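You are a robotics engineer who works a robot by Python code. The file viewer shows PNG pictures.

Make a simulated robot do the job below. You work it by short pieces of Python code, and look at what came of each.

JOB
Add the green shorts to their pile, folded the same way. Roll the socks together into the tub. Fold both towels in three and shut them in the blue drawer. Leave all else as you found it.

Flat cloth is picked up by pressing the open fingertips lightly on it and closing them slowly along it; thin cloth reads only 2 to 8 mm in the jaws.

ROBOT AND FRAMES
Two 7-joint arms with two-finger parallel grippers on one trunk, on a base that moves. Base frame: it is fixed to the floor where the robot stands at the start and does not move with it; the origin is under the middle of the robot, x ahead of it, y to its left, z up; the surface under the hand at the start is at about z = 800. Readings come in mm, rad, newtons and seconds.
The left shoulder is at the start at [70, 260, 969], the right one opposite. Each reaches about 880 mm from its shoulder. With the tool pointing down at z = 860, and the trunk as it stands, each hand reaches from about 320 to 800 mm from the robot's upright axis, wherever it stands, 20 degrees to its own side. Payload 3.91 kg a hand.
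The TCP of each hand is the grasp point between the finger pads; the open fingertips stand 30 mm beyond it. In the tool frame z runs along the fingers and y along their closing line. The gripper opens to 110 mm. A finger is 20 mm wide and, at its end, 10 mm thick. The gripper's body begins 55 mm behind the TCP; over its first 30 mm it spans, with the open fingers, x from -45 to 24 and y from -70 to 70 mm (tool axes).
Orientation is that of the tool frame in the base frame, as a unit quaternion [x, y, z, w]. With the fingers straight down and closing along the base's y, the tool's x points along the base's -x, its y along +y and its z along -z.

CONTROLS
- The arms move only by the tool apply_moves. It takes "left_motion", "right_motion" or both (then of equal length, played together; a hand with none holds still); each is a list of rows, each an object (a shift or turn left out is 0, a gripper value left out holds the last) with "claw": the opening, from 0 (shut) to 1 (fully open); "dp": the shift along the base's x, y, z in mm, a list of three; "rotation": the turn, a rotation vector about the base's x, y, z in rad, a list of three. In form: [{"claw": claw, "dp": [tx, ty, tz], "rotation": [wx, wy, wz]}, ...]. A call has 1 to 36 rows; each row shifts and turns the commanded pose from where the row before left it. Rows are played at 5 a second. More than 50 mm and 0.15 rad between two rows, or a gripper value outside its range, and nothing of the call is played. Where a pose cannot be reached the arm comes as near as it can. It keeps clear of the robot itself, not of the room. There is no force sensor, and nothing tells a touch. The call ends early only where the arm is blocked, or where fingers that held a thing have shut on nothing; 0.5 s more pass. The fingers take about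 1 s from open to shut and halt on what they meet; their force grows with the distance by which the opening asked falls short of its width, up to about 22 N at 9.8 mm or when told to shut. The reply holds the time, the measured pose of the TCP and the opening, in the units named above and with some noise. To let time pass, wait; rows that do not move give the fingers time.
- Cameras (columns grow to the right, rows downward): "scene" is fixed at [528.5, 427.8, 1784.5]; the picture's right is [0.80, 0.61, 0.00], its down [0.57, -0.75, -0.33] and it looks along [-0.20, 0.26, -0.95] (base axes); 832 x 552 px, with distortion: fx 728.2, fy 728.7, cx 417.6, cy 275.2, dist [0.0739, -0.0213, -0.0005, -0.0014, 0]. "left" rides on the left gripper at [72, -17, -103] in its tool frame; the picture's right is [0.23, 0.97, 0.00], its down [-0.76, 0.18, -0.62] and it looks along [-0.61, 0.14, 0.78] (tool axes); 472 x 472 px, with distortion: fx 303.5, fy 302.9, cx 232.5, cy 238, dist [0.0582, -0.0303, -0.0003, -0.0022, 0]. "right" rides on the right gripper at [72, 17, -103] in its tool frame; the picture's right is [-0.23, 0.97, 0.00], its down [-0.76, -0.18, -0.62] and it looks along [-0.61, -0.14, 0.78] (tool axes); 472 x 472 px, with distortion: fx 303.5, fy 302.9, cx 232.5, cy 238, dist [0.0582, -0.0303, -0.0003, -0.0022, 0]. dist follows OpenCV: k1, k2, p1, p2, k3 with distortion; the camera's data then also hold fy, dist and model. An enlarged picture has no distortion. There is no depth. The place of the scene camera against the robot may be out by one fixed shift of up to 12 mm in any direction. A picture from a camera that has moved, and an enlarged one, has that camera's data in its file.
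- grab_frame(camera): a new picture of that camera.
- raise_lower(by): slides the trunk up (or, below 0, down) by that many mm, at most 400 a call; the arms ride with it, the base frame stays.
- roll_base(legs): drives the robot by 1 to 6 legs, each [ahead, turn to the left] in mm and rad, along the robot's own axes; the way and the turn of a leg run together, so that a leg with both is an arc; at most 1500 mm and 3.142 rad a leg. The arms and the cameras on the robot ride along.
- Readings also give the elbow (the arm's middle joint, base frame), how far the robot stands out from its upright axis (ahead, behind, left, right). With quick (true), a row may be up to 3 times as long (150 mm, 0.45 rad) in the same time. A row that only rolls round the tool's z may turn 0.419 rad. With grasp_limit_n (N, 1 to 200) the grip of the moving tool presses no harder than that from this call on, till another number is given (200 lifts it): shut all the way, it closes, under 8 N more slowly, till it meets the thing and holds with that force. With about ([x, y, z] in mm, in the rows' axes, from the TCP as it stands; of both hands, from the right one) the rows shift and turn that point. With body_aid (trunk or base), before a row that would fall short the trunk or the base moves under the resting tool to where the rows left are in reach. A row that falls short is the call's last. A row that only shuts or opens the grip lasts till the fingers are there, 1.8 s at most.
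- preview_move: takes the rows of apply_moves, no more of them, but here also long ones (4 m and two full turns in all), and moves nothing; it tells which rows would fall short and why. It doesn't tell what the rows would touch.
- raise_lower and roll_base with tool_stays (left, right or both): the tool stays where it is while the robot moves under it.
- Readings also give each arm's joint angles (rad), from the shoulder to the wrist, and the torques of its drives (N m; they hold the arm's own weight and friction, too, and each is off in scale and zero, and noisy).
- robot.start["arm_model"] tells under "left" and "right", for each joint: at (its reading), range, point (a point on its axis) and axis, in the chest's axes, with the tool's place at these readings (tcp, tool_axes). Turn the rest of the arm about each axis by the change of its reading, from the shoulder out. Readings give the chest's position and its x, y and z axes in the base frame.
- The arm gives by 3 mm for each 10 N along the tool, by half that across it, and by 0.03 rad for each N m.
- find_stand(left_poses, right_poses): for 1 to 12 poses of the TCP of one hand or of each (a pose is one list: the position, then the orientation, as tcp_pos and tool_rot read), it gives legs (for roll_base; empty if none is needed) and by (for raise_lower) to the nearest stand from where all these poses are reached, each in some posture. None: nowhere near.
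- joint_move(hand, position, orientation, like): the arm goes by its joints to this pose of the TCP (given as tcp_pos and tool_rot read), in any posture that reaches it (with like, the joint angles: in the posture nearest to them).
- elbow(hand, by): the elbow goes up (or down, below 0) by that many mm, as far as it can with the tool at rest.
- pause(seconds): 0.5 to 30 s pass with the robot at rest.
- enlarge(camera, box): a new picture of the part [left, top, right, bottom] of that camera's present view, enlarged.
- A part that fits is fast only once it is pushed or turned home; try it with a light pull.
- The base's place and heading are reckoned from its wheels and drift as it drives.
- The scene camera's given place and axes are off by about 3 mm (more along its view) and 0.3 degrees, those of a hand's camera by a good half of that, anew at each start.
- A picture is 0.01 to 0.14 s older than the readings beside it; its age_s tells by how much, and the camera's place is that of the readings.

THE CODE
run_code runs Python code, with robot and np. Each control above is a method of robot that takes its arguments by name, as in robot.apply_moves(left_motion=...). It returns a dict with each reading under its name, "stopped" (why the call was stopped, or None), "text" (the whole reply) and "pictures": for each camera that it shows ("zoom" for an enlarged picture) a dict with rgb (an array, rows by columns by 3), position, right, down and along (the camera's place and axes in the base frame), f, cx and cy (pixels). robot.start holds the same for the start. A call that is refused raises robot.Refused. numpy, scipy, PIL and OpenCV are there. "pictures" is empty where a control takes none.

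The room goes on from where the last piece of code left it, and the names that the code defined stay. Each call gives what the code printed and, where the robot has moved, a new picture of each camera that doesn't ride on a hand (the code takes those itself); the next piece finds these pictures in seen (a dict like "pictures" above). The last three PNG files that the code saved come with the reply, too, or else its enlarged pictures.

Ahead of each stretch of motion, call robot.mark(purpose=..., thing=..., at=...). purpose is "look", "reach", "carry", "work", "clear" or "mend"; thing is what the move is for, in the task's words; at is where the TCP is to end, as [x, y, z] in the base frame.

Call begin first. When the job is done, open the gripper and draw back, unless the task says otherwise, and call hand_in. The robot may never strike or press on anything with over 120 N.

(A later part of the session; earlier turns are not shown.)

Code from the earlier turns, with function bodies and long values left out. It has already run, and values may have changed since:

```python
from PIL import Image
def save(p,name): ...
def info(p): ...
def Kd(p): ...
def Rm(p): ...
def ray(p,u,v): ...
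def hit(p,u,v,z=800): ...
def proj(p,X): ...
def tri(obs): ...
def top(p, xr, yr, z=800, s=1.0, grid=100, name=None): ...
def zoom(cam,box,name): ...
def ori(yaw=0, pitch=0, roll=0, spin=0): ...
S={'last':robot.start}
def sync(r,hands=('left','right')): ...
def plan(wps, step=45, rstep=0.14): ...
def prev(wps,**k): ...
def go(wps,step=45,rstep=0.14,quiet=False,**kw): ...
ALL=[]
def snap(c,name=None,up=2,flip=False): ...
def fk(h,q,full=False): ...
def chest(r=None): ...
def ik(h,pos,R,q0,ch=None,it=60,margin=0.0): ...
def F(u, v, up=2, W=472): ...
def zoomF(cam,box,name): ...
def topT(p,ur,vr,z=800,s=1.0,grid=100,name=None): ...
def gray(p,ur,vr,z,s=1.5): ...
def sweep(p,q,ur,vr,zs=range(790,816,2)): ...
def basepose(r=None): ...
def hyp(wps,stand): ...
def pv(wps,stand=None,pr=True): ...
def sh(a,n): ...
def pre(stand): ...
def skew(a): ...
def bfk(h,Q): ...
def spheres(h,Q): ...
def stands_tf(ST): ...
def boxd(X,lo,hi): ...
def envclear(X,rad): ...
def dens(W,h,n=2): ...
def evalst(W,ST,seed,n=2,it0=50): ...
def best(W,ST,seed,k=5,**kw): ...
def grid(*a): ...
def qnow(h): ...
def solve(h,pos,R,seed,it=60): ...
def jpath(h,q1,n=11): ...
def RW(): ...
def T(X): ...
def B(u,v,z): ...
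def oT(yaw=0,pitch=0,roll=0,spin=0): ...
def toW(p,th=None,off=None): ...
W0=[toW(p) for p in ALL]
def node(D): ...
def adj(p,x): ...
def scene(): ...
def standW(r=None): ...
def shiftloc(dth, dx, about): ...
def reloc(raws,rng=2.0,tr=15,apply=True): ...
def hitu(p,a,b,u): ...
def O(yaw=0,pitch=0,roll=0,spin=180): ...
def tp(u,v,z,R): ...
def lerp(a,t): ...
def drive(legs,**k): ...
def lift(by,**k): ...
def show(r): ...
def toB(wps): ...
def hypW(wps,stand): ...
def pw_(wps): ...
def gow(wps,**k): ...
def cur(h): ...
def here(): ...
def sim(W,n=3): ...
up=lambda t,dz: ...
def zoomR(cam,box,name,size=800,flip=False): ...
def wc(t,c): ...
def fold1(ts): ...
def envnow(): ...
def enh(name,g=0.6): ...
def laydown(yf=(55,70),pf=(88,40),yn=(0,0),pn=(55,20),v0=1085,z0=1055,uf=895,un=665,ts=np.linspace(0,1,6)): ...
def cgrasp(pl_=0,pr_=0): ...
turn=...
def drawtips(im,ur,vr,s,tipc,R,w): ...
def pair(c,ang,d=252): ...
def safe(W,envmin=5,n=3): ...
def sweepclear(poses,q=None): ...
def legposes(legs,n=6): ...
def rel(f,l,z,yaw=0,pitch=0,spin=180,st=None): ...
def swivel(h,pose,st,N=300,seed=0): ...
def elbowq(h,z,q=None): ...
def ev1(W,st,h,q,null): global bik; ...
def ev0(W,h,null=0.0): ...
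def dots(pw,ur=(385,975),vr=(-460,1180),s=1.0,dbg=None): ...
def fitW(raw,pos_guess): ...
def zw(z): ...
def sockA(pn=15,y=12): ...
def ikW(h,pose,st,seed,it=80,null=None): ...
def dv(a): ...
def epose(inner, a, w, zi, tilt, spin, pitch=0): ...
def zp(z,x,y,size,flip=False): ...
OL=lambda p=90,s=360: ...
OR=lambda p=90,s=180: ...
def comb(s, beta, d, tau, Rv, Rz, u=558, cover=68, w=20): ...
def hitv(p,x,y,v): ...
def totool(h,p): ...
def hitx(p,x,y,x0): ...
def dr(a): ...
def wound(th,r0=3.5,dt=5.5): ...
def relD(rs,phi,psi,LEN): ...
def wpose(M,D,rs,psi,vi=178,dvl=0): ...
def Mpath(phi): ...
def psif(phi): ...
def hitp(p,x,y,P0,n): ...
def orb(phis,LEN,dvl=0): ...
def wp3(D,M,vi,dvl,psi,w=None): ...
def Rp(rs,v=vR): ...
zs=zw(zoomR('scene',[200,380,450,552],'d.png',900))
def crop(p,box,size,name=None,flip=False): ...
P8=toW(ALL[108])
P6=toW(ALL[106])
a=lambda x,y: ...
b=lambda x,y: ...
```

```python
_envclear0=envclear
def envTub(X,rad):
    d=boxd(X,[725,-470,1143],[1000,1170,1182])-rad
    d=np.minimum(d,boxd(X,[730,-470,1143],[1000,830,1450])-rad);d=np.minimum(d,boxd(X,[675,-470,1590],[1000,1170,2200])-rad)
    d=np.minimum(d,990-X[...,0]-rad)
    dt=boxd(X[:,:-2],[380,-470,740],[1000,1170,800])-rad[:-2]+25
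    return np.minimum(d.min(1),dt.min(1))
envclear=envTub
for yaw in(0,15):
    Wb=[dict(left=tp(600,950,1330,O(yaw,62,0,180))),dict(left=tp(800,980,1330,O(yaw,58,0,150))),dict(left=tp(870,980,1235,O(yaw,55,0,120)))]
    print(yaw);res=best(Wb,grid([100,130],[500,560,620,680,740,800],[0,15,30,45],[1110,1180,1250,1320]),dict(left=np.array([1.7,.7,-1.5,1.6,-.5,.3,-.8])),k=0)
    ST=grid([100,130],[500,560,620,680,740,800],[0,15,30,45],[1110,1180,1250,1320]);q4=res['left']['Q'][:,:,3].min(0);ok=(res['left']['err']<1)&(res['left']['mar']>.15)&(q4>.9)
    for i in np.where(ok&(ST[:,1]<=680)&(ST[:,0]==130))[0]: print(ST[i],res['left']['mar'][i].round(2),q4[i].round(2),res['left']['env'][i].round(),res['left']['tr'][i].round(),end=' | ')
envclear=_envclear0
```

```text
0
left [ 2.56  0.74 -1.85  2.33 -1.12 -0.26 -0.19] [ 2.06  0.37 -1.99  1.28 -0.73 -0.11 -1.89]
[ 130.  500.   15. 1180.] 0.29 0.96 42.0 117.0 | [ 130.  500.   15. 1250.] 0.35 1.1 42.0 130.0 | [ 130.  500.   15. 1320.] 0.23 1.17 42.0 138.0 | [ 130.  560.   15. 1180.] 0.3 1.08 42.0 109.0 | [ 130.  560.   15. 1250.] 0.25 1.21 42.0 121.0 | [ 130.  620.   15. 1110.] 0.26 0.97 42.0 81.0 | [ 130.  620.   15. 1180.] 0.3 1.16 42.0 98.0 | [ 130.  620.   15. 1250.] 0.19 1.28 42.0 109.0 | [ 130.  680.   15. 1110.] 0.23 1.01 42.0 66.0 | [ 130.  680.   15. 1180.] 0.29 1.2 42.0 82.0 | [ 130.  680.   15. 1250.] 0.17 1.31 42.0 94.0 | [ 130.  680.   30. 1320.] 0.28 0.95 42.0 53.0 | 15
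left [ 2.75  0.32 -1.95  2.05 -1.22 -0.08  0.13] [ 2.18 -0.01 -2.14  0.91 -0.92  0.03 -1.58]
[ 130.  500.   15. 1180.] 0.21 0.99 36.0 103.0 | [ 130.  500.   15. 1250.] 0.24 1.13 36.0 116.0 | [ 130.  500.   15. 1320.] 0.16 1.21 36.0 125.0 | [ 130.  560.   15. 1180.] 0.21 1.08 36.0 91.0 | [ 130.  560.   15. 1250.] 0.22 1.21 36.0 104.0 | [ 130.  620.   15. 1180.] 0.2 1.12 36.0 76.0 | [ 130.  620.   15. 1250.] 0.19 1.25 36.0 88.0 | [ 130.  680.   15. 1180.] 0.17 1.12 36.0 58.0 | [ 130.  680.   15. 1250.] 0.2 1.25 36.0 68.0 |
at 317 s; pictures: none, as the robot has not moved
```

```python
Wt=[dict(left=tp(575,290,1110,O(-55,80,0,180)),right=tp(530,110,1030,OR(65,40))+(.3,)),dict(left=rel(490,190,1190,0,72),right=rel(400,-130,980,50,38,110)+(.45,))]
r_=sim(Wt);q={h:r_[h]['Q'][-1,0] for h in('left','right')}
sweepclear(legposes([(0,94),(315,0),(0,-70)],6),q);pw_(Wt)
```

```text
arms [69.0, 199.0, 241.0]
left err [0.0, 35.0, 23.0] env [131.0, 116.0, 102.0] min [91.] q end [ 2.97  0.23 -2.3   2.51 -0.99 -0.43  0.52]
right err [0.0, 0.0, 37.0] env [89.0, 38.0, 115.0] min [18.] q end [ 2.61  0.49 -2.57  2.51 -0.25 -0.16  0.48]
sweep {'left': [102.0, 150.0, 233.0, 343.0, 439.0, 492.0, 564.0, 560.0, 557.0, 553.0, 549.0, 545.0, 541.0, 494.0, 451.0, 415.0, 319.0, 234.0, 163.0], 'right': [115.0, 141.0, 114.0, 81.0, 53.0, 62.0, 107.0, 102.0, 98.0, 94.0, 89.0, 85.0, 80.0, 43.0, 26.0, 29.0, 53.0, 87.0, 96.0]}
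None left hand would fall short: row 1, 2 (row 1: joint 4 at its end (1 is at the shoulder); short by 25.0 mm and 0.227 rad; the last pose is in reach with the trunk moved by -50.0 mm; with body_aid the robot looks for a place from which the rows are in reach)
right hand would fall short: row 2 (row 2: joint 4 at its end (1 is at the shoulder); short by 28.0 mm and 0.209 rad; the last pose is in reach with the trunk moved by -100.0 mm; with body_aid the robot looks for a place from which the rows are in reach)
at 317 s; pictures: scene
```

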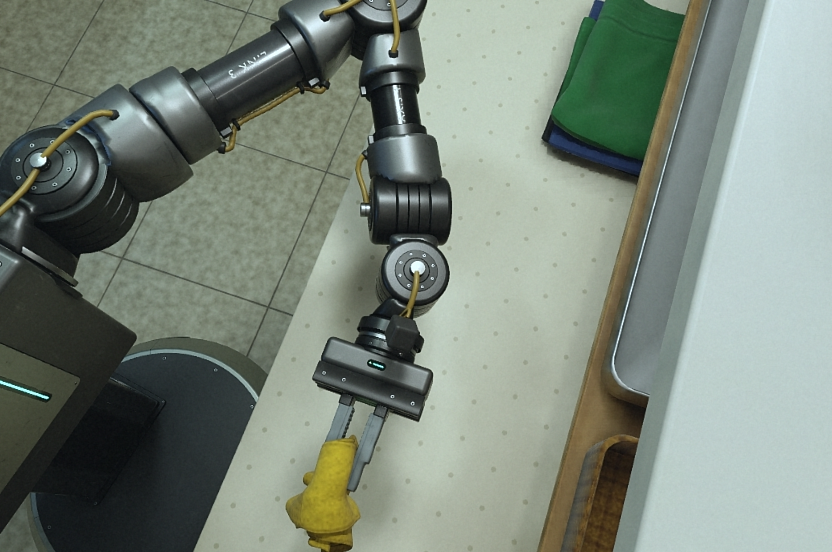

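```python
legs=[(0,94),(318,0),(0,-70)]
if sweepclear(legposes(legs,6))>25:
    robot.mark(purpose='carry',thing='socks',at=B(850,975,1245).tolist())
    turn(95.9);drive([(318,0)]);turn(-71.4)
    envnow()
    pr=snap('right','a.png');pl=snap('left','b.png');reloc([pl],rng=3,tr=21,apply=False)
```

```text
sweep {'left': [133.0, 188.0, 221.0, 236.0, 305.0, 413.0, 527.0, 522.0, 518.0, 514.0, 510.0, 506.0, 502.0, 420.0, 337.0, 269.0, 230.0, 223.0, 207.0], 'right': [92.0, 96.0, 75.0, 86.0, 85.0, 101.0, 141.0, 141.0, 141.0, 141.0, 138.0, 135.0, 132.0, 96.0, 82.0, 78.0, 65.0, 55.0, 61.0]}
t 336.4 stopped: None chest z 1109.9
  left tip [ -13.9  628.5 1049.5] z [ 1.    0.09 -0.  ] y [ 0.09 -1.   -0.  ] w 16.2 elb [-494.  448. 1104.] q [ 1.58  1.23 -1.82  2.27  0.12  0.38 -1.74]
  right tip [  54.2  640.3 1052.8] z [-0.99 -0.1   0.  ] y [ 0.1  -0.99 -0.  ] w 7.6 elb [549. 546. 991.] q [ 1.18  0.53 -1.13  1.96 -0.42  0.34  1.33]
  stand (odometry) [100. 185.] 86.3 [540.0, 280.0, 680.0, 500.0]
t 342.4 stopped: None chest z 1109.9
  left tip [  25.6  948.8 1049.2] z [ 1.    0.07 -0.  ] y [ 0.07 -1.   -0.  ] w 16.2 elb [-458.  780. 1104.] q [ 1.58  1.23 -1.82  2.27  0.12  0.38 -1.74]
  right tip [  94.1  958.7 1052.5] z [-1.   -0.07  0.  ] y [ 0.07 -1.   -0.  ] w 7.6 elb [587. 849. 991.] q [ 1.18  0.53 -1.14  1.96 -0.42  0.34  1.33]
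  stand (odometry) [124. 500.] 84.8 [540.0, 280.0, 680.0, 500.0]
t 357.8 stopped: None chest z 1109.9
  left tip [ 522.7  728.1 1049.5] z [ 0.36 -0.93 -0.  ] y [-0.93 -0.36 -0.  ] w 15.8 elb [ 217. 1141. 1104.] q [ 1.58  1.23 -1.82  2.28  0.13  0.37 -1.74]
  right tip [ 552.3  665.6 1052.8] z [-0.37  0.93  0.  ] y [-0.93 -0.37 -0.  ] w 7.6 elb [595. 164. 991.] q [ 1.18  0.53 -1.13  1.96 -0.42  0.34  1.33]
  stand (odometry) [125. 503.] 12.0 [540.0, 280.0, 680.0, 500.0]
{'left': [514.0, 518.0, 500.0, 483.0, 448.0, 414.0, 355.0, 299.0, 248.0, 238.0, 261.0, 196.0, 232.0, 220.0, 216.0], 'right': [392.0, 331.0, 253.0, 184.0, 120.0, 118.0, 92.0, 62.0, 70.0, 102.0, 149.0, 88.0, 173.0, 156.0, 174.0]}
pic 127 right [366. 701. 980.]
pic 128 left [ 166.  971. 1122.]
reloc dots 42 / 44 dth 0.32 shift [-2.   2.7] rms 0.98
at 358 s; pictures: scene, a.png, b.png
```

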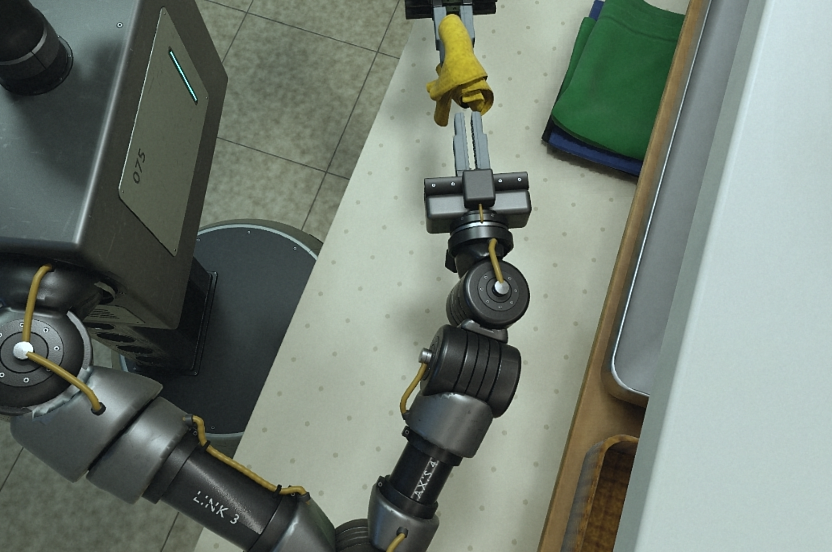

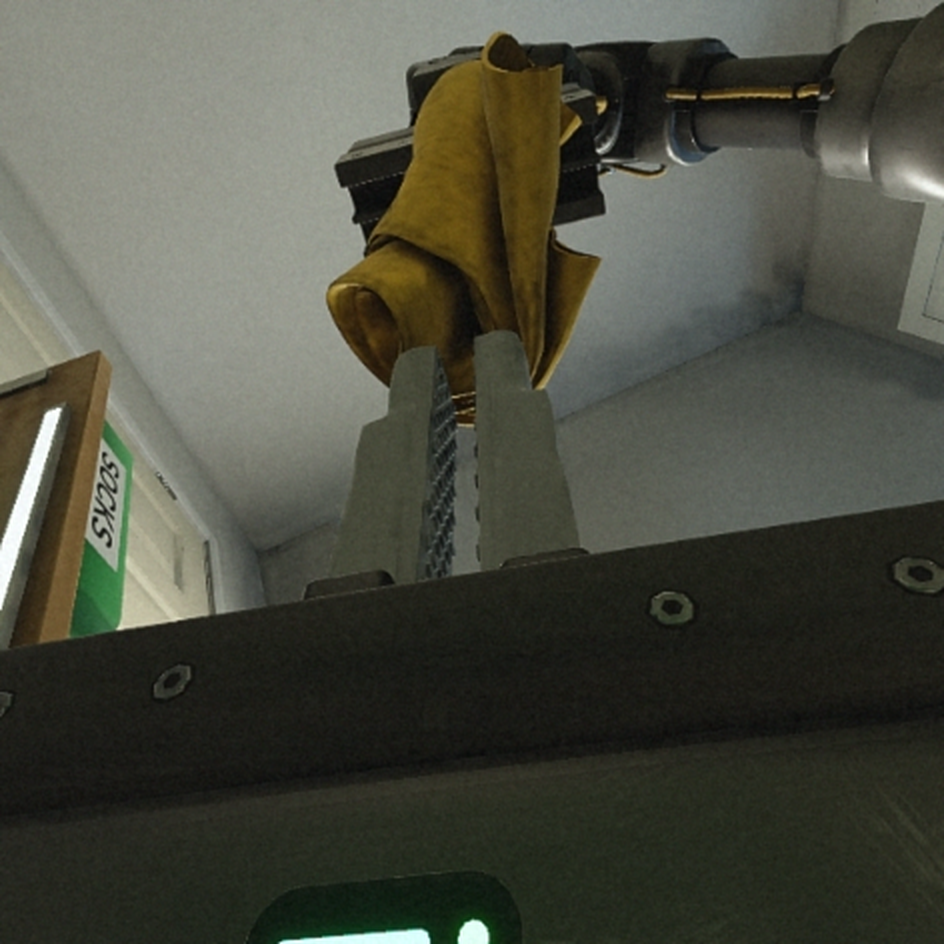

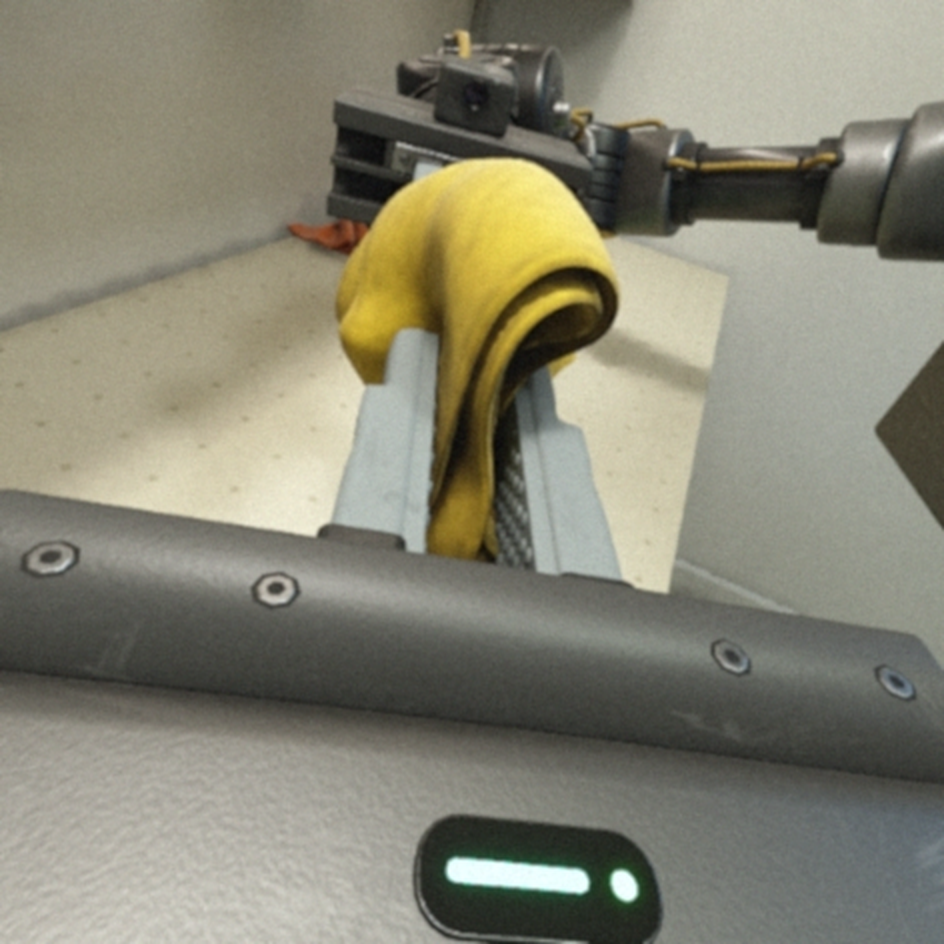

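```python
reloc([pl],rng=3,tr=21)
zoomR('scene',[390,0,550,140],'a.png',800)
Wt=[dict(left=tp(580,770,1100,O(-45,85,0,180)),right=tp(545,560,1020,O(95,65,0,0))+(.3,)),dict(left=tp(640,850,1190,O(-5,76,0,180)),right=rel(470,-120,930,40,25,0)+(.5,))]
r_=sim(Wt);q={h:r_[h]['Q'][-1,0] for h in('left','right')};u,v,h,cz=here()
sweepclear([[u,v,h,cz+d] for d in(0,50,100,140)],q);pw_(Wt)
```

```text
reloc dots 42 / 44 dth 0.32 shift [-2.   2.7] rms 0.98
  stand [123. 506.] 13.8
arms [69.0, 215.0, 292.0]
left err [0.0, 0.0, 0.0] env [201.0, 145.0, 84.0] min [84.] q end [ 2.24  0.91 -1.67  2.31 -0.98 -0.59 -0.54]
right err [0.0, 0.0, 0.0] env [63.0, 89.0, 53.0] min [53.] q end [ 1.99  0.54 -1.76  2.32 -1.15 -0.1   2.66]
sweep {'left': [84.0, 84.0, 84.0, 84.0], 'right': [53.0, 53.0, 53.0, 53.0]}
None every row is in reach
at 358 s; pictures: scene, a.png
```

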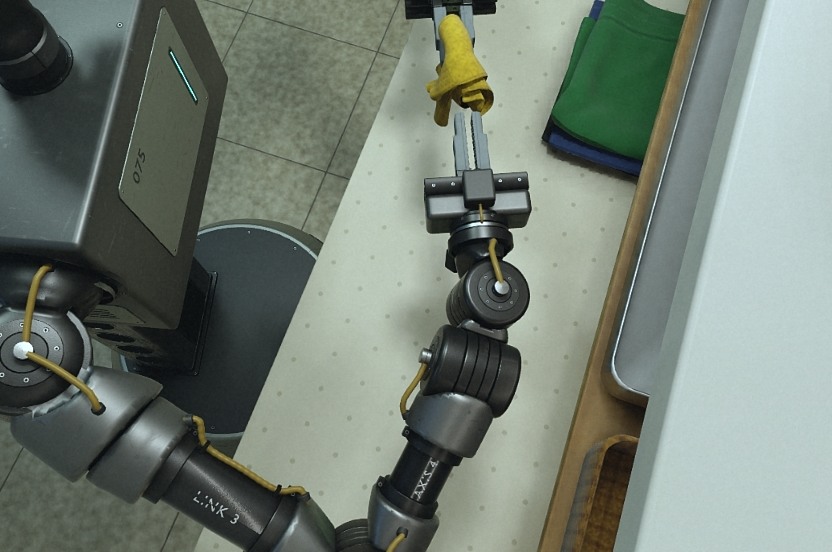

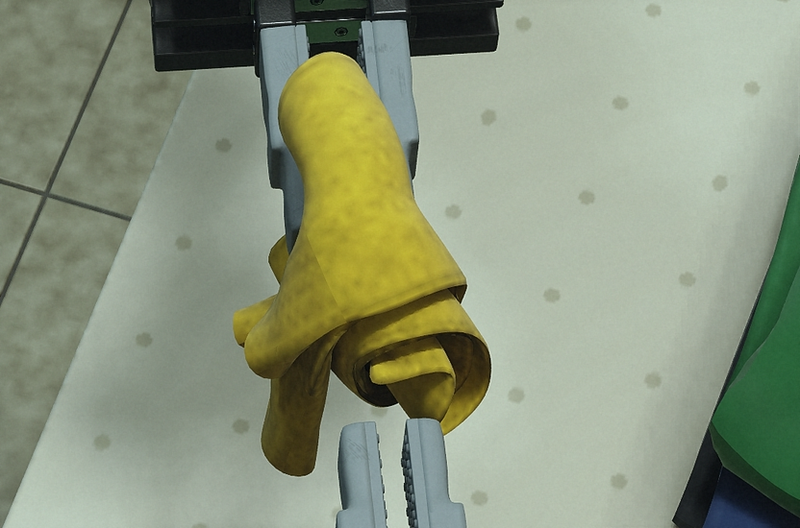

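```python
Wt[1]['left']=tp(628,850,1190,O(-5,76,0,180))
if safe(Wt):
    gow(Wt);envnow()
    if S['ok']:
        lift(140);envnow()
        pl=snap('left','b.png')
```

```text
arms [69.0, 215.0, 292.0]
left err [0.0, 0.0, 0.0] env [201.0, 145.0, 96.0] min [96.] q end [ 2.27  0.93 -1.68  2.35 -1.01 -0.58 -0.5 ]
right err [0.0, 0.0, 0.0] env [63.0, 89.0, 53.0] min [53.] q end [ 1.99  0.54 -1.76  2.32 -1.15 -0.1   2.66]
None every row is in reach
t 361.2 stopped: None chest z 1109.2
  left tip [ 627.1  850.8 1190.4] z [ 0.96 -0.09 -0.25] y [-0.09 -1.   -0.  ] w 15.8 elb [ 239. 1093. 1279.] q [ 2.34  0.93 -1.77  2.34 -0.94 -0.57 -0.52]
  right tip [608.4 501.  931. ] z [ 0.25  0.34 -0.91] y [-0.8   0.59 -0.  ] w 55.6 elb [ 607.  180. 1218.] q [ 1.9   0.55 -1.63  2.32 -1.27 -0.1   2.67]
{'left': [518.0, 511.0, 483.0, 455.0, 410.0, 392.0, 349.0, 304.0, 251.0, 202.0, 164.0, 158.0, 183.0, 120.0, 97.0], 'right': [393.0, 325.0, 237.0, 149.0, 44.0, 92.0, 115.0, 127.0, 115.0, 127.0, 163.0, 116.0, 194.0, 187.0, 213.0]}
t 363.7 stopped: None chest z 1249.1
  left tip [ 628.   850.9 1329.2] z [ 0.96 -0.09 -0.25] y [-0.09 -1.   -0.  ] w 15.8 elb [ 239. 1093. 1419.] q [ 2.34  0.93 -1.78  2.34 -0.93 -0.57 -0.52]
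  right tip [ 608.7  501.9 1070. ] z [ 0.25  0.34 -0.91] y [-0.81  0.59 -0.  ] w 55.6 elb [ 607.  180. 1358.] q [ 1.9   0.55 -1.63  2.31 -1.26 -0.1   2.67]
{'left': [517.0, 511.0, 483.0, 455.0, 410.0, 392.0, 349.0, 303.0, 251.0, 202.0, 164.0, 157.0, 182.0, 120.0, 96.0], 'right': [392.0, 325.0, 237.0, 149.0, 43.0, 92.0, 115.0, 127.0, 114.0, 111.0, 128.0, 67.0, 160.0, 107.0, 116.0]}
pic 129 left [ 204.  989. 1433.]
at 364 s; pictures: scene, b.png
```

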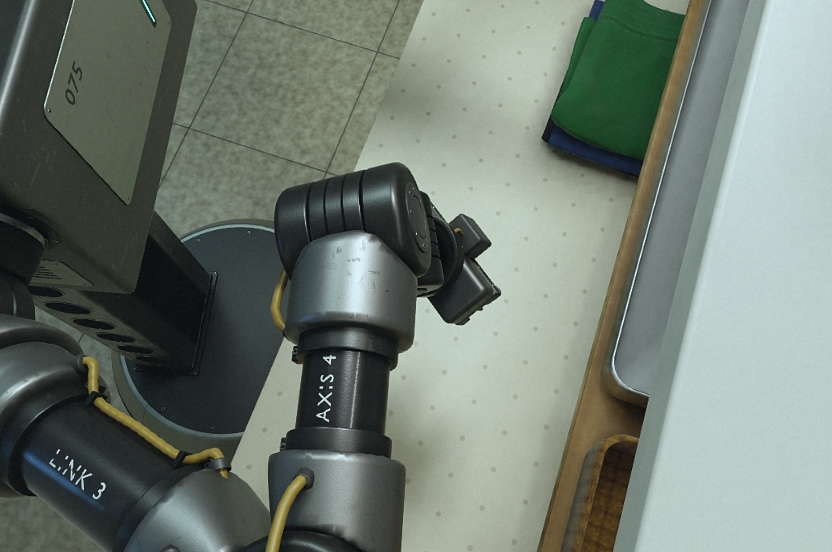

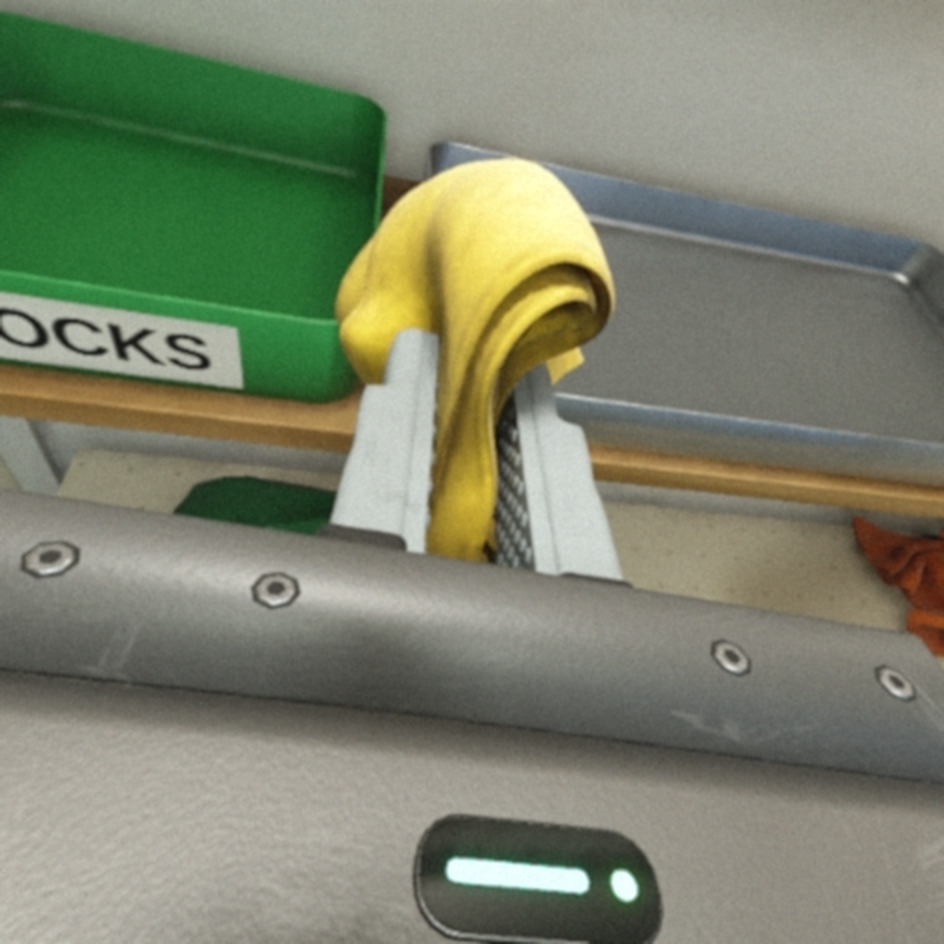

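```python
PL=toW(pl)
for nm,px in[('rim front',(0,270)),('rim front',(300,316)),('rim back',(0,12)),('rim back',(350,93)),('rim right',(385,120)),('rim right',(381,220))]:
    print(nm,[hit(PL,px[0]/2,px[1]/2,z).round().tolist() for z in(1232,1238,1244)])
for nm,px in[('floor back',(10,104)),('floor back',(350,172)),('foot',(310,402)),('foot',(0,362)),('shelf edge',(0,395)),('shelf edge',(350,432))]: print(nm,hit(PL,px[0]/2,px[1]/2,1180).round())
print('label',hitx(PL,238/2,327/2,742).round(),hitx(PL,244/2,388/2,742).round())
top(PL,(700,1000),(780,1150),1238,2.4,grid=50,name='a.png')
```

```text
rim front [[755.0, 1028.0, 1232.0], [748.0, 1024.0, 1238.0], [741.0, 1019.0, 1244.0]]
rim front [[756.0, 905.0, 1232.0], [749.0, 904.0, 1238.0], [742.0, 903.0, 1244.0]]
rim back [[998.0, 1116.0, 1232.0], [984.0, 1109.0, 1238.0], [970.0, 1102.0, 1244.0]]
rim back [[998.0, 899.0, 1232.0], [984.0, 898.0, 1238.0], [969.0, 898.0, 1244.0]]
rim right [[970.0, 873.0, 1232.0], [957.0, 874.0, 1238.0], [943.0, 874.0, 1244.0]]
rim right [[849.0, 871.0, 1232.0], [840.0, 871.0, 1238.0], [830.0, 871.0, 1244.0]]
floor back [ 987. 1123. 1180.]
floor back [ 991.  895. 1180.]
foot [ 750.  899. 1180.]
foot [ 750. 1044. 1180.]
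shelf edge [ 729. 1036. 1180.]
shelf edge [ 732.  876. 1180.]
label [ 742.  930. 1232.] [ 742.  930. 1193.]
at 364 s; pictures: a.png
```

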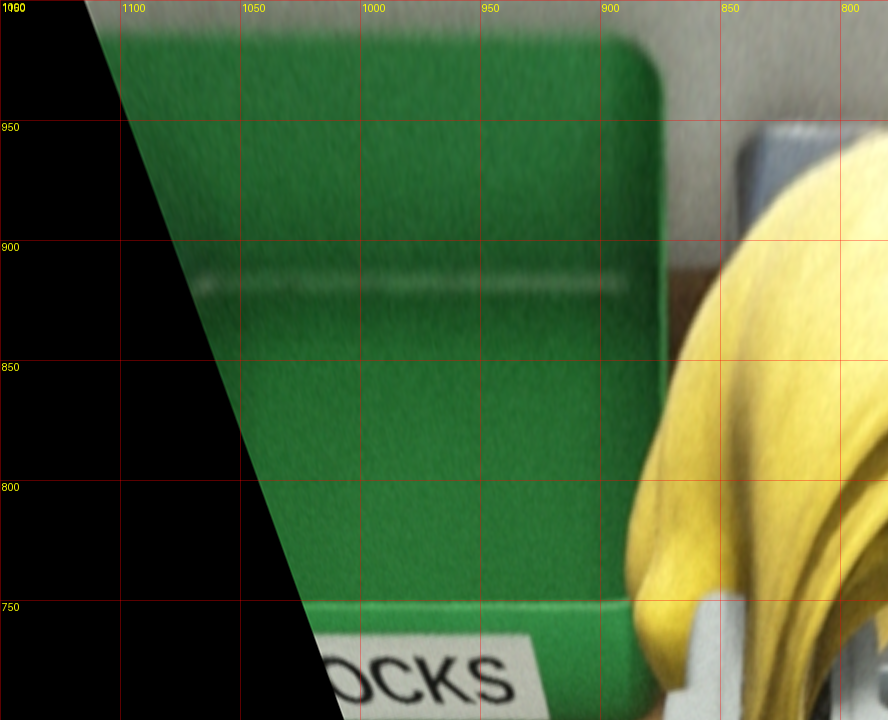

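```python
envclear=envTub
Wt=[dict(left=tp(750,945,1350,O(3,66,0,145))),dict(left=tp(850,968,1315,O(8,57,0,100))),dict(left=tp(885,958,1265,O(8,54,0,90)),step=25),dict(left=tp(892,938,1234,O(8,53,0,90)),step=15)]
ok=safe(Wt);envclear=_envclear0
if ok:
    robot.mark(purpose='carry',thing='socks',at=B(*Wt[-1]['left'][0]).tolist())
    gow(Wt[:3]);pl=snap('left');Image.fromarray(pl['rgb']).resize((944,944),Image.LANCZOS).rotate(-90).save('b.png')
```

```text
arms [293.0, 360.0, 360.0, 360.0, 360.0]
left err [0.0, 0.0, 0.0, 0.0, 0.0] env [103.0, 76.0, 23.0, 11.0, -9.0] min [-9.] q end [ 2.02  0.35 -2.01  1.01 -0.78 -0.02 -2.48]
None every row is in reach
NOT RUN: too near the room
at 364 s; pictures: scene
```

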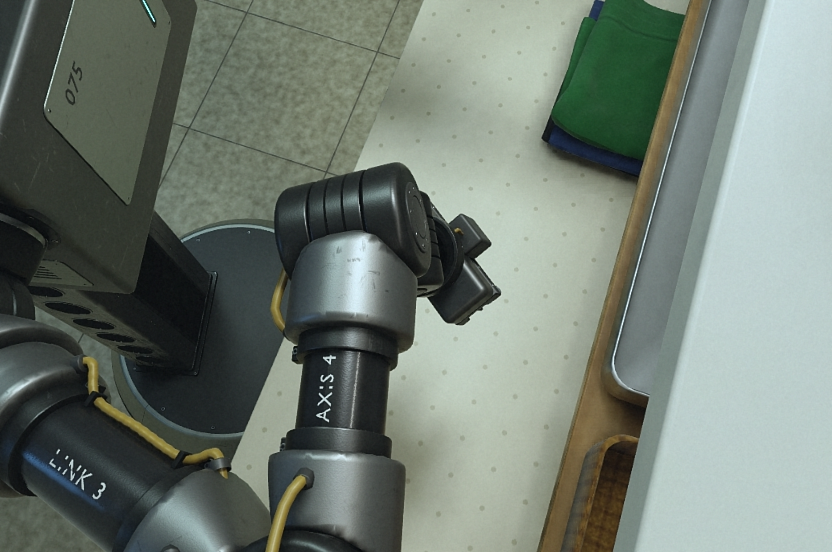

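```python
def envTub(X,rad):
    d=990-X[...,0]-rad
    for lo,hi in[([725,-470,1143],[1000,1170,1183]),([730,-470,1143],[1000,470,1450]),([730,470,1143],[1000,850,1225]),([675,-470,1590],[1000,1170,2200]),([742,870,1143],[752,1135,1242]),([742,870,1143],[980,877,1242])]:
        d=np.minimum(d,boxd(X,lo,hi)-rad)
    return d.min(1)
envclear=envTub;ok=safe(Wt);envclear=_envclear0
p,R=Wt[-1]['left'];print([(p+R.apply(c)).round().tolist() for c in[(x,y,z) for x in(-45,24) for y in(-70,70) for z in(-55,-115)] if (p+R.apply(c))[2]<1290])
if ok:
    robot.mark(purpose='carry',thing='socks',at=B(*Wt[-1]['left'][0]).tolist())
    gow(Wt[:3]);pl=snap('left');Image.fromarray(pl['rgb']).resize((944,944),Image.LANCZOS).rotate(-90).save('b.png')
```

```text
arms [293.0, 360.0, 360.0, 360.0, 360.0]
left err [0.0, 0.0, 0.0, 0.0, 0.0] env [143.0, 98.0, 57.0, 20.0, 1.0] min [1.] q end [ 2.02  0.35 -2.01  1.01 -0.78 -0.02 -2.48]
None every row is in reach
NOT RUN: too near the room
[[777.0, 967.0, 1229.0], [729.0, 961.0, 1265.0], [786.0, 899.0, 1229.0], [739.0, 892.0, 1265.0]]
at 364 s; pictures: scene
```

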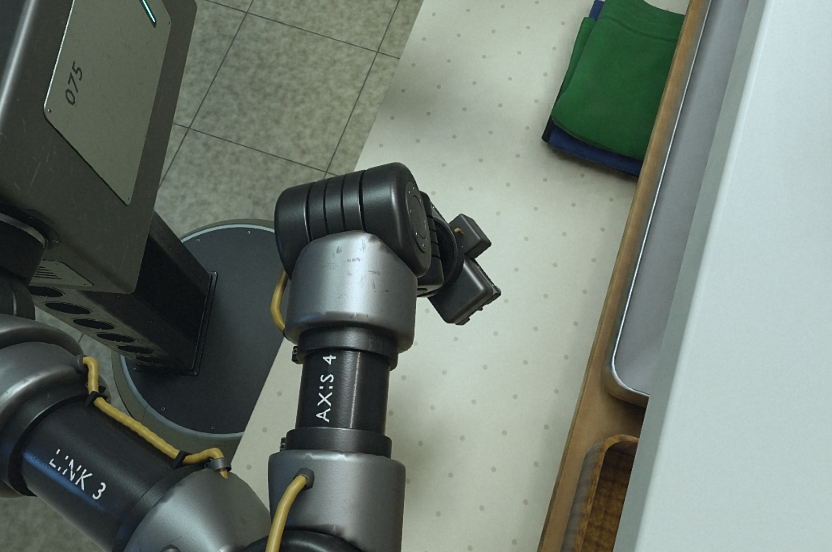

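```python
Wt=[dict(left=tp(750,945,1350,O(3,64,0,145))),dict(left=tp(850,970,1318,O(7,54,0,100))),dict(left=tp(893,964,1268,O(7,50,0,90)),step=25),dict(left=tp(900,946,1234,O(7,49,0,90)),step=15)]
envclear=envTub;ok=safe(Wt);envclear=_envclear0
p,R=Wt[-1]['left'];print([(p+R.apply(c)).round().tolist() for c in[(x,y,z) for x in(-45,24) for y in(-70,70) for z in(-55,-115)] if (p+R.apply(c))[2]<1290])
if ok:
    robot.mark(purpose='carry',thing='socks',at=B(*Wt[-1]['left'][0]).tolist())
    gow(Wt[:3]);pl=snap('left');Image.fromarray(pl['rgb']).resize((944,944),Image.LANCZOS).rotate(-90).save('b.png')
```

```text
arms [293.0, 360.0, 360.0, 360.0, 360.0]
left err [0.0, 0.0, 0.0, 0.0, 0.0] env [143.0, 98.0, 61.0, 34.0, 14.0] min [14.] q end [ 2.02  0.27 -2.09  0.82 -0.79  0.17 -2.52]
None every row is in reach
[[785.0, 977.0, 1237.0], [740.0, 972.0, 1276.0], [794.0, 909.0, 1237.0], [749.0, 903.0, 1276.0]]
t 367.3 stopped: None chest z 1249.1
  left tip [ 891.7  963.7 1268.6] z [ 0.76  0.09 -0.64] y [-0.63 -0.08 -0.77] w 15.3 elb [ 428.  931. 1420.] q [ 2.1   0.28 -2.21  0.83 -0.73  0.26 -2.46]
  right tip [ 608.3  501.7 1070.9] z [ 0.25  0.34 -0.91] y [-0.81  0.59 -0.  ] w 55.6 elb [ 607.  180. 1358.] q [ 1.9   0.55 -1.63  2.31 -1.26 -0.1   2.67]
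pic 130 left [ 478. 1085. 1367.]
at 368 s; pictures: scene, b.png
```

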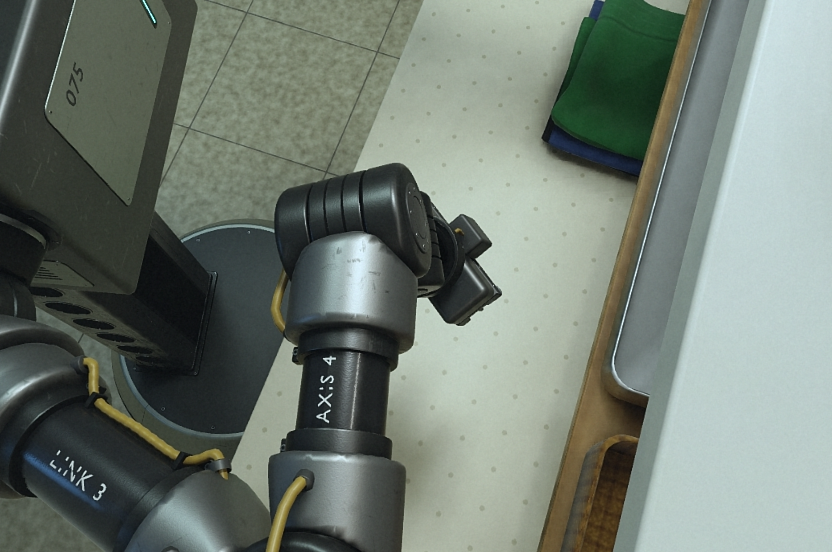

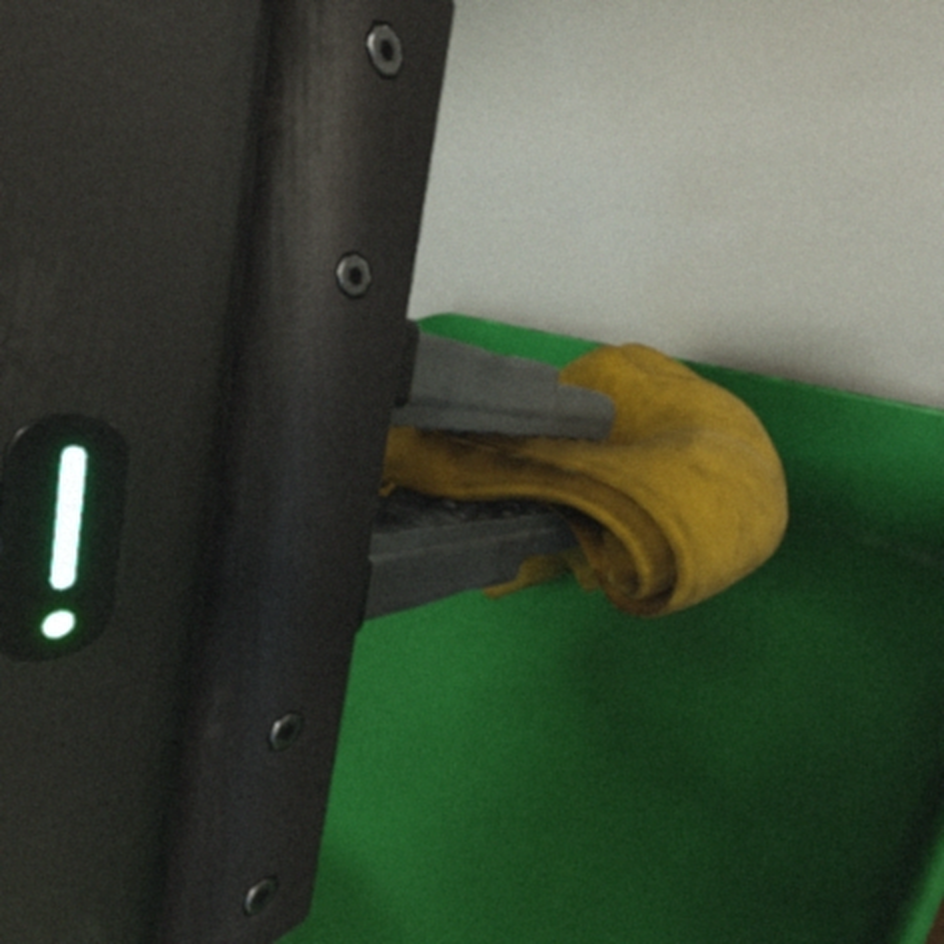

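```python
gow(Wt[3:],quiet=True)
pl=snap('left');Image.fromarray(pl['rgb']).resize((944,944),Image.LANCZOS).rotate(-90).save('a.png')
Rr=O(7,49,0,90);ax=Rr.as_matrix()[:,2];t0=np.array([900,946,1234.])
Wr=[dict(left=tp(*t0,Rr)+(.42,),n=4),dict(left=tp(*(t0-30*ax+[0,0,-2]),Rr)+(.5,),n=4),dict(left=tp(*(t0-75*ax),Rr),n=4)]
envclear=envTub;ok=safe(Wr);envclear=_envclear0
if ok and S['ok']:
    robot.mark(purpose='clear',thing='socks',at=B(*Wr[-1]['left'][0]).tolist())
    gow(Wr);pl=snap('left');Image.fromarray(pl['rgb']).resize((944,944),Image.LANCZOS).rotate(-90).save('b.png')
```

```text
pic 131 left [ 493. 1071. 1335.]
arms [360.0, 360.0, 360.0, 360.0]
left err [0.0, 0.0, 0.0, 0.0] env [14.0, 14.0, 14.0, 41.0] min [12.] q end [ 2.17  0.4  -2.02  1.12 -0.91  0.08 -2.44]
None every row is in reach
t 372.9 stopped: None chest z 1249.1
  left tip [ 841.8  938.9 1284.1] z [ 0.75  0.09 -0.65] y [-0.65 -0.08 -0.76] w 55.6 elb [ 389.  959. 1453.] q [ 2.22  0.39 -2.15  1.15 -0.82  0.14 -2.36]
  right tip [ 608.1  501.6 1071.1] z [ 0.25  0.34 -0.91] y [-0.81  0.59 -0.  ] w 55.6 elb [ 607.  180. 1358.] q [ 1.9   0.55 -1.62  2.31 -1.26 -0.1   2.67]
pic 132 left [ 441. 1046. 1384.]
at 374 s; pictures: scene, a.png, b.png
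```

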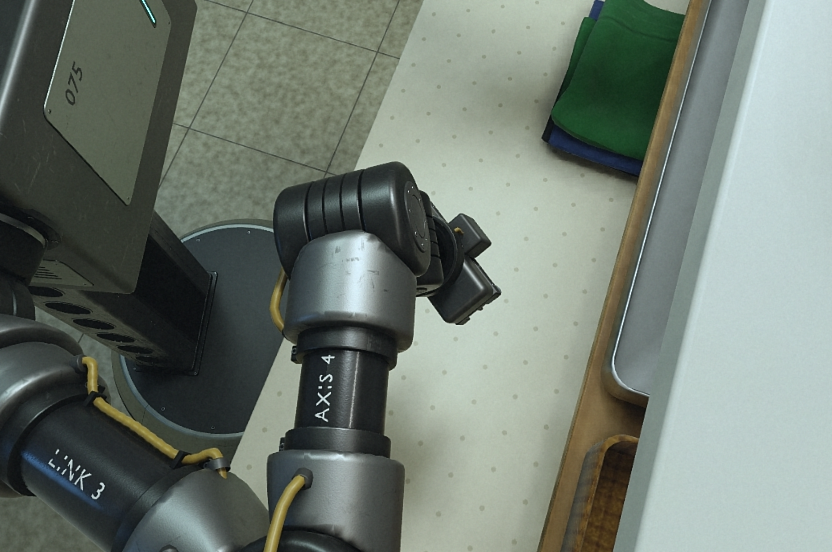

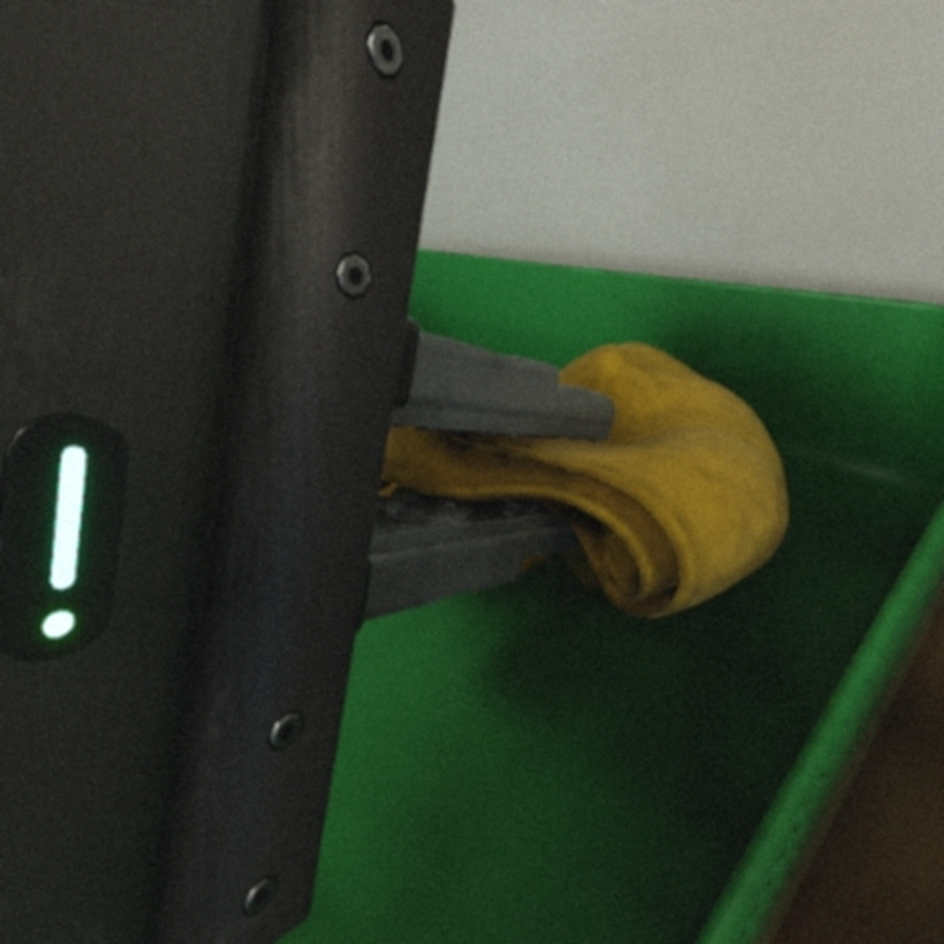

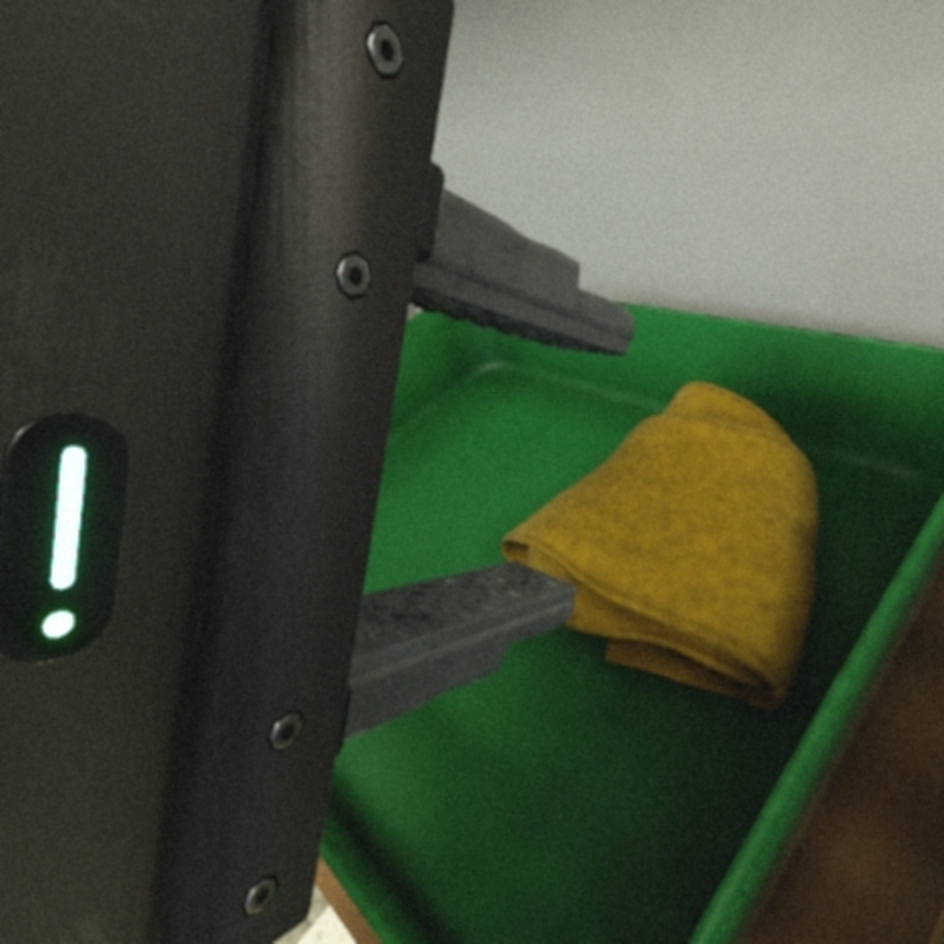

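```python
z=zoomR('left',[240,40,440,240],'a.png',800);Image.open('a.png').rotate(-90).save('a.png')
Wr=[dict(left=tp(770,925,1320,O(5,60,0,130))),dict(left=tp(700,900,1310,O(0,66,0,180)))]
envclear=envTub;ok=safe(Wr);envclear=_envclear0
if ok:
    gow(Wr);pl=snap('left','b.png');x,y=proj(toW(pl),np.array([[900,945,1200.]]))[0];zoomR('left',[x-55,y-55,x+55,y+55],'c.png',800)
```

```text
arms [360.0, 360.0, 328.0]
left err [0.0, 0.0, 0.0] env [41.0, 69.0, 77.0] min [41.] q end [ 2.2   0.85 -1.72  2.   -0.99 -0.41 -0.69]
None every row is in reach
t 376.7 stopped: None chest z 1249.8
  left tip [ 698.5  901.4 1311.2] z [ 0.92  0.01 -0.4 ] y [ 0.01 -1.   -0.  ] w 55.6 elb [ 277. 1081. 1415.] q [ 2.24  0.84 -1.78  2.   -0.96 -0.41 -0.68]
  right tip [ 608.4  501.8 1070.8] z [ 0.25  0.34 -0.91] y [-0.81  0.59 -0.  ] w 55.6 elb [ 607.  180. 1358.] q [ 1.9   0.55 -1.63  2.32 -1.26 -0.11  2.67]
pic 133 left [ 274. 1054. 1432.]
at 377 s; pictures: scene, a.png, b.png, c.png
```

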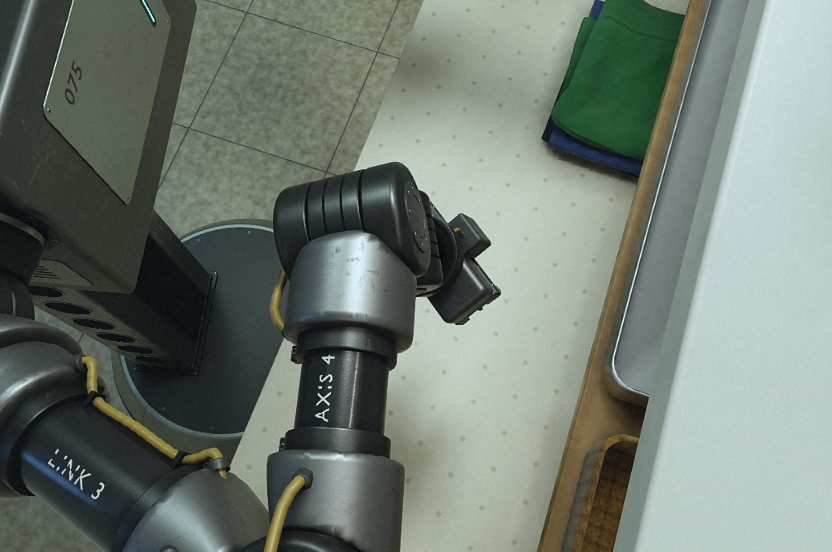

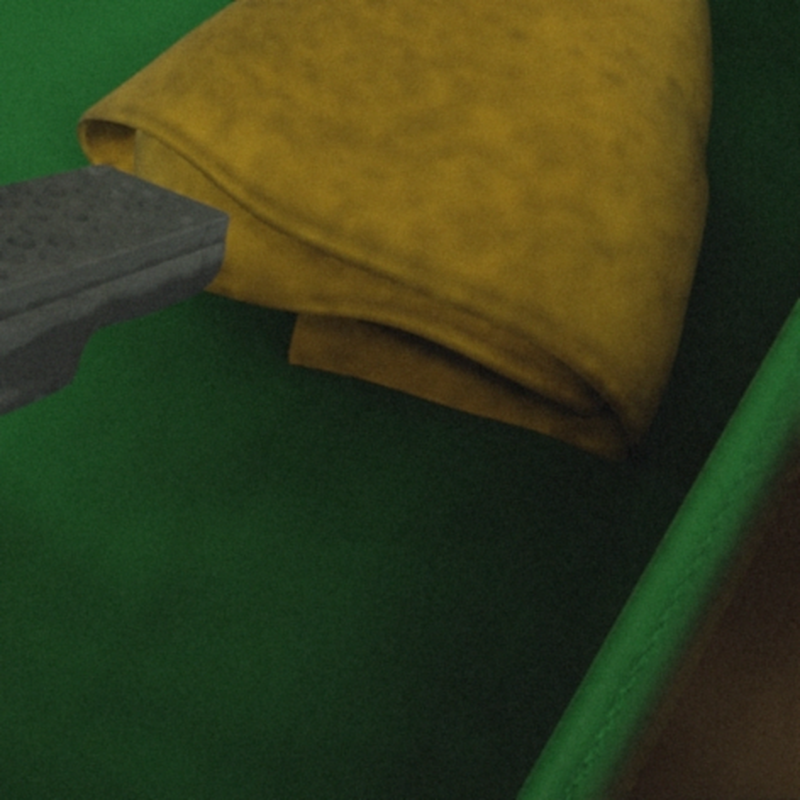

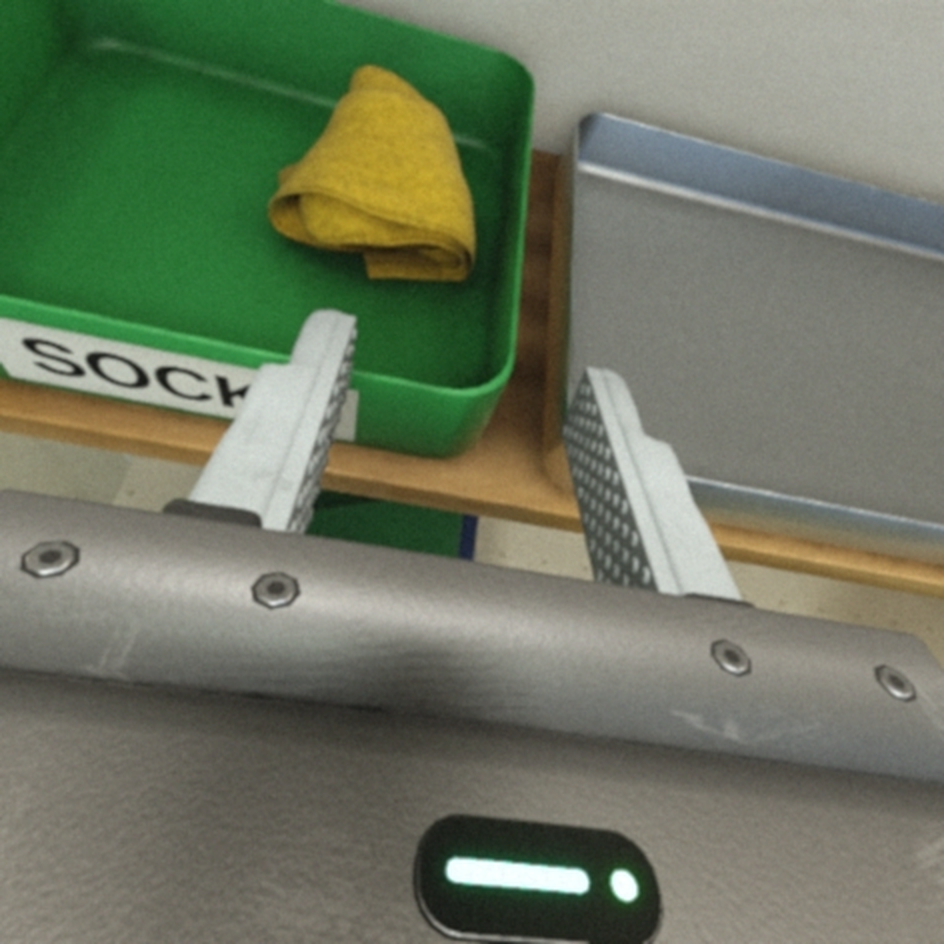

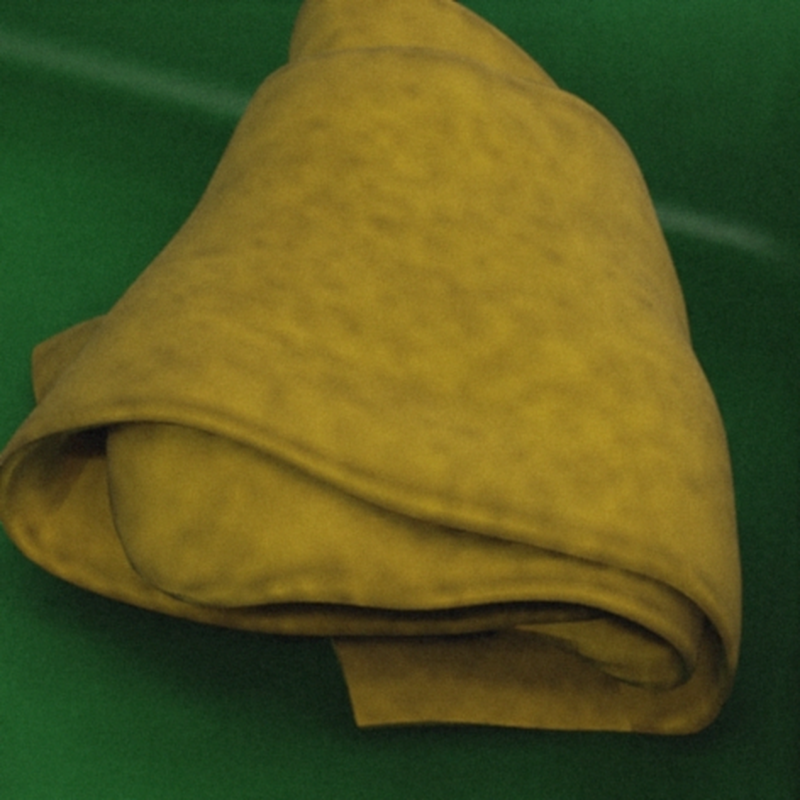

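```python
Pa=toW(ALL[132]);Pb=toW(ALL[133])
ra=lambda x,y:(Pa,y/2,472-x/2)
for nm,a_,b_ in[('far tip',(695,382),(368,66)),('near left',(505,548),(268,210)),('near right',(780,705),(470,275)),('cuff',(606,660),(367,277)),('far step',(665,415),(345,100))]:
    X,e=tri([ra(*a_),(Pb,b_[0]/2,b_[1]/2)]);print(nm,X.round(),np.round(e,1))
crop(ALL[123],(0,90,150,260),700,'a.png');crop(ALL[113],(0,80,150,250),700,'b.png')
im=crop(ALL[72],(300,80,472,270),800);im.rotate(180).save('c.png')
```

```text
far tip [ 940.  961. 1237.] [0.9 0.9]
near left [ 853.  994. 1208.] [0.3 0.3]
near right [ 858.  890. 1194.] [1.3 1.3]
cuff [ 844.  943. 1189.] [0.3 0.3]
far step [ 935.  972. 1220.] [1.6 1.6]
at 377 s; pictures: a.png, b.png, c.png
```

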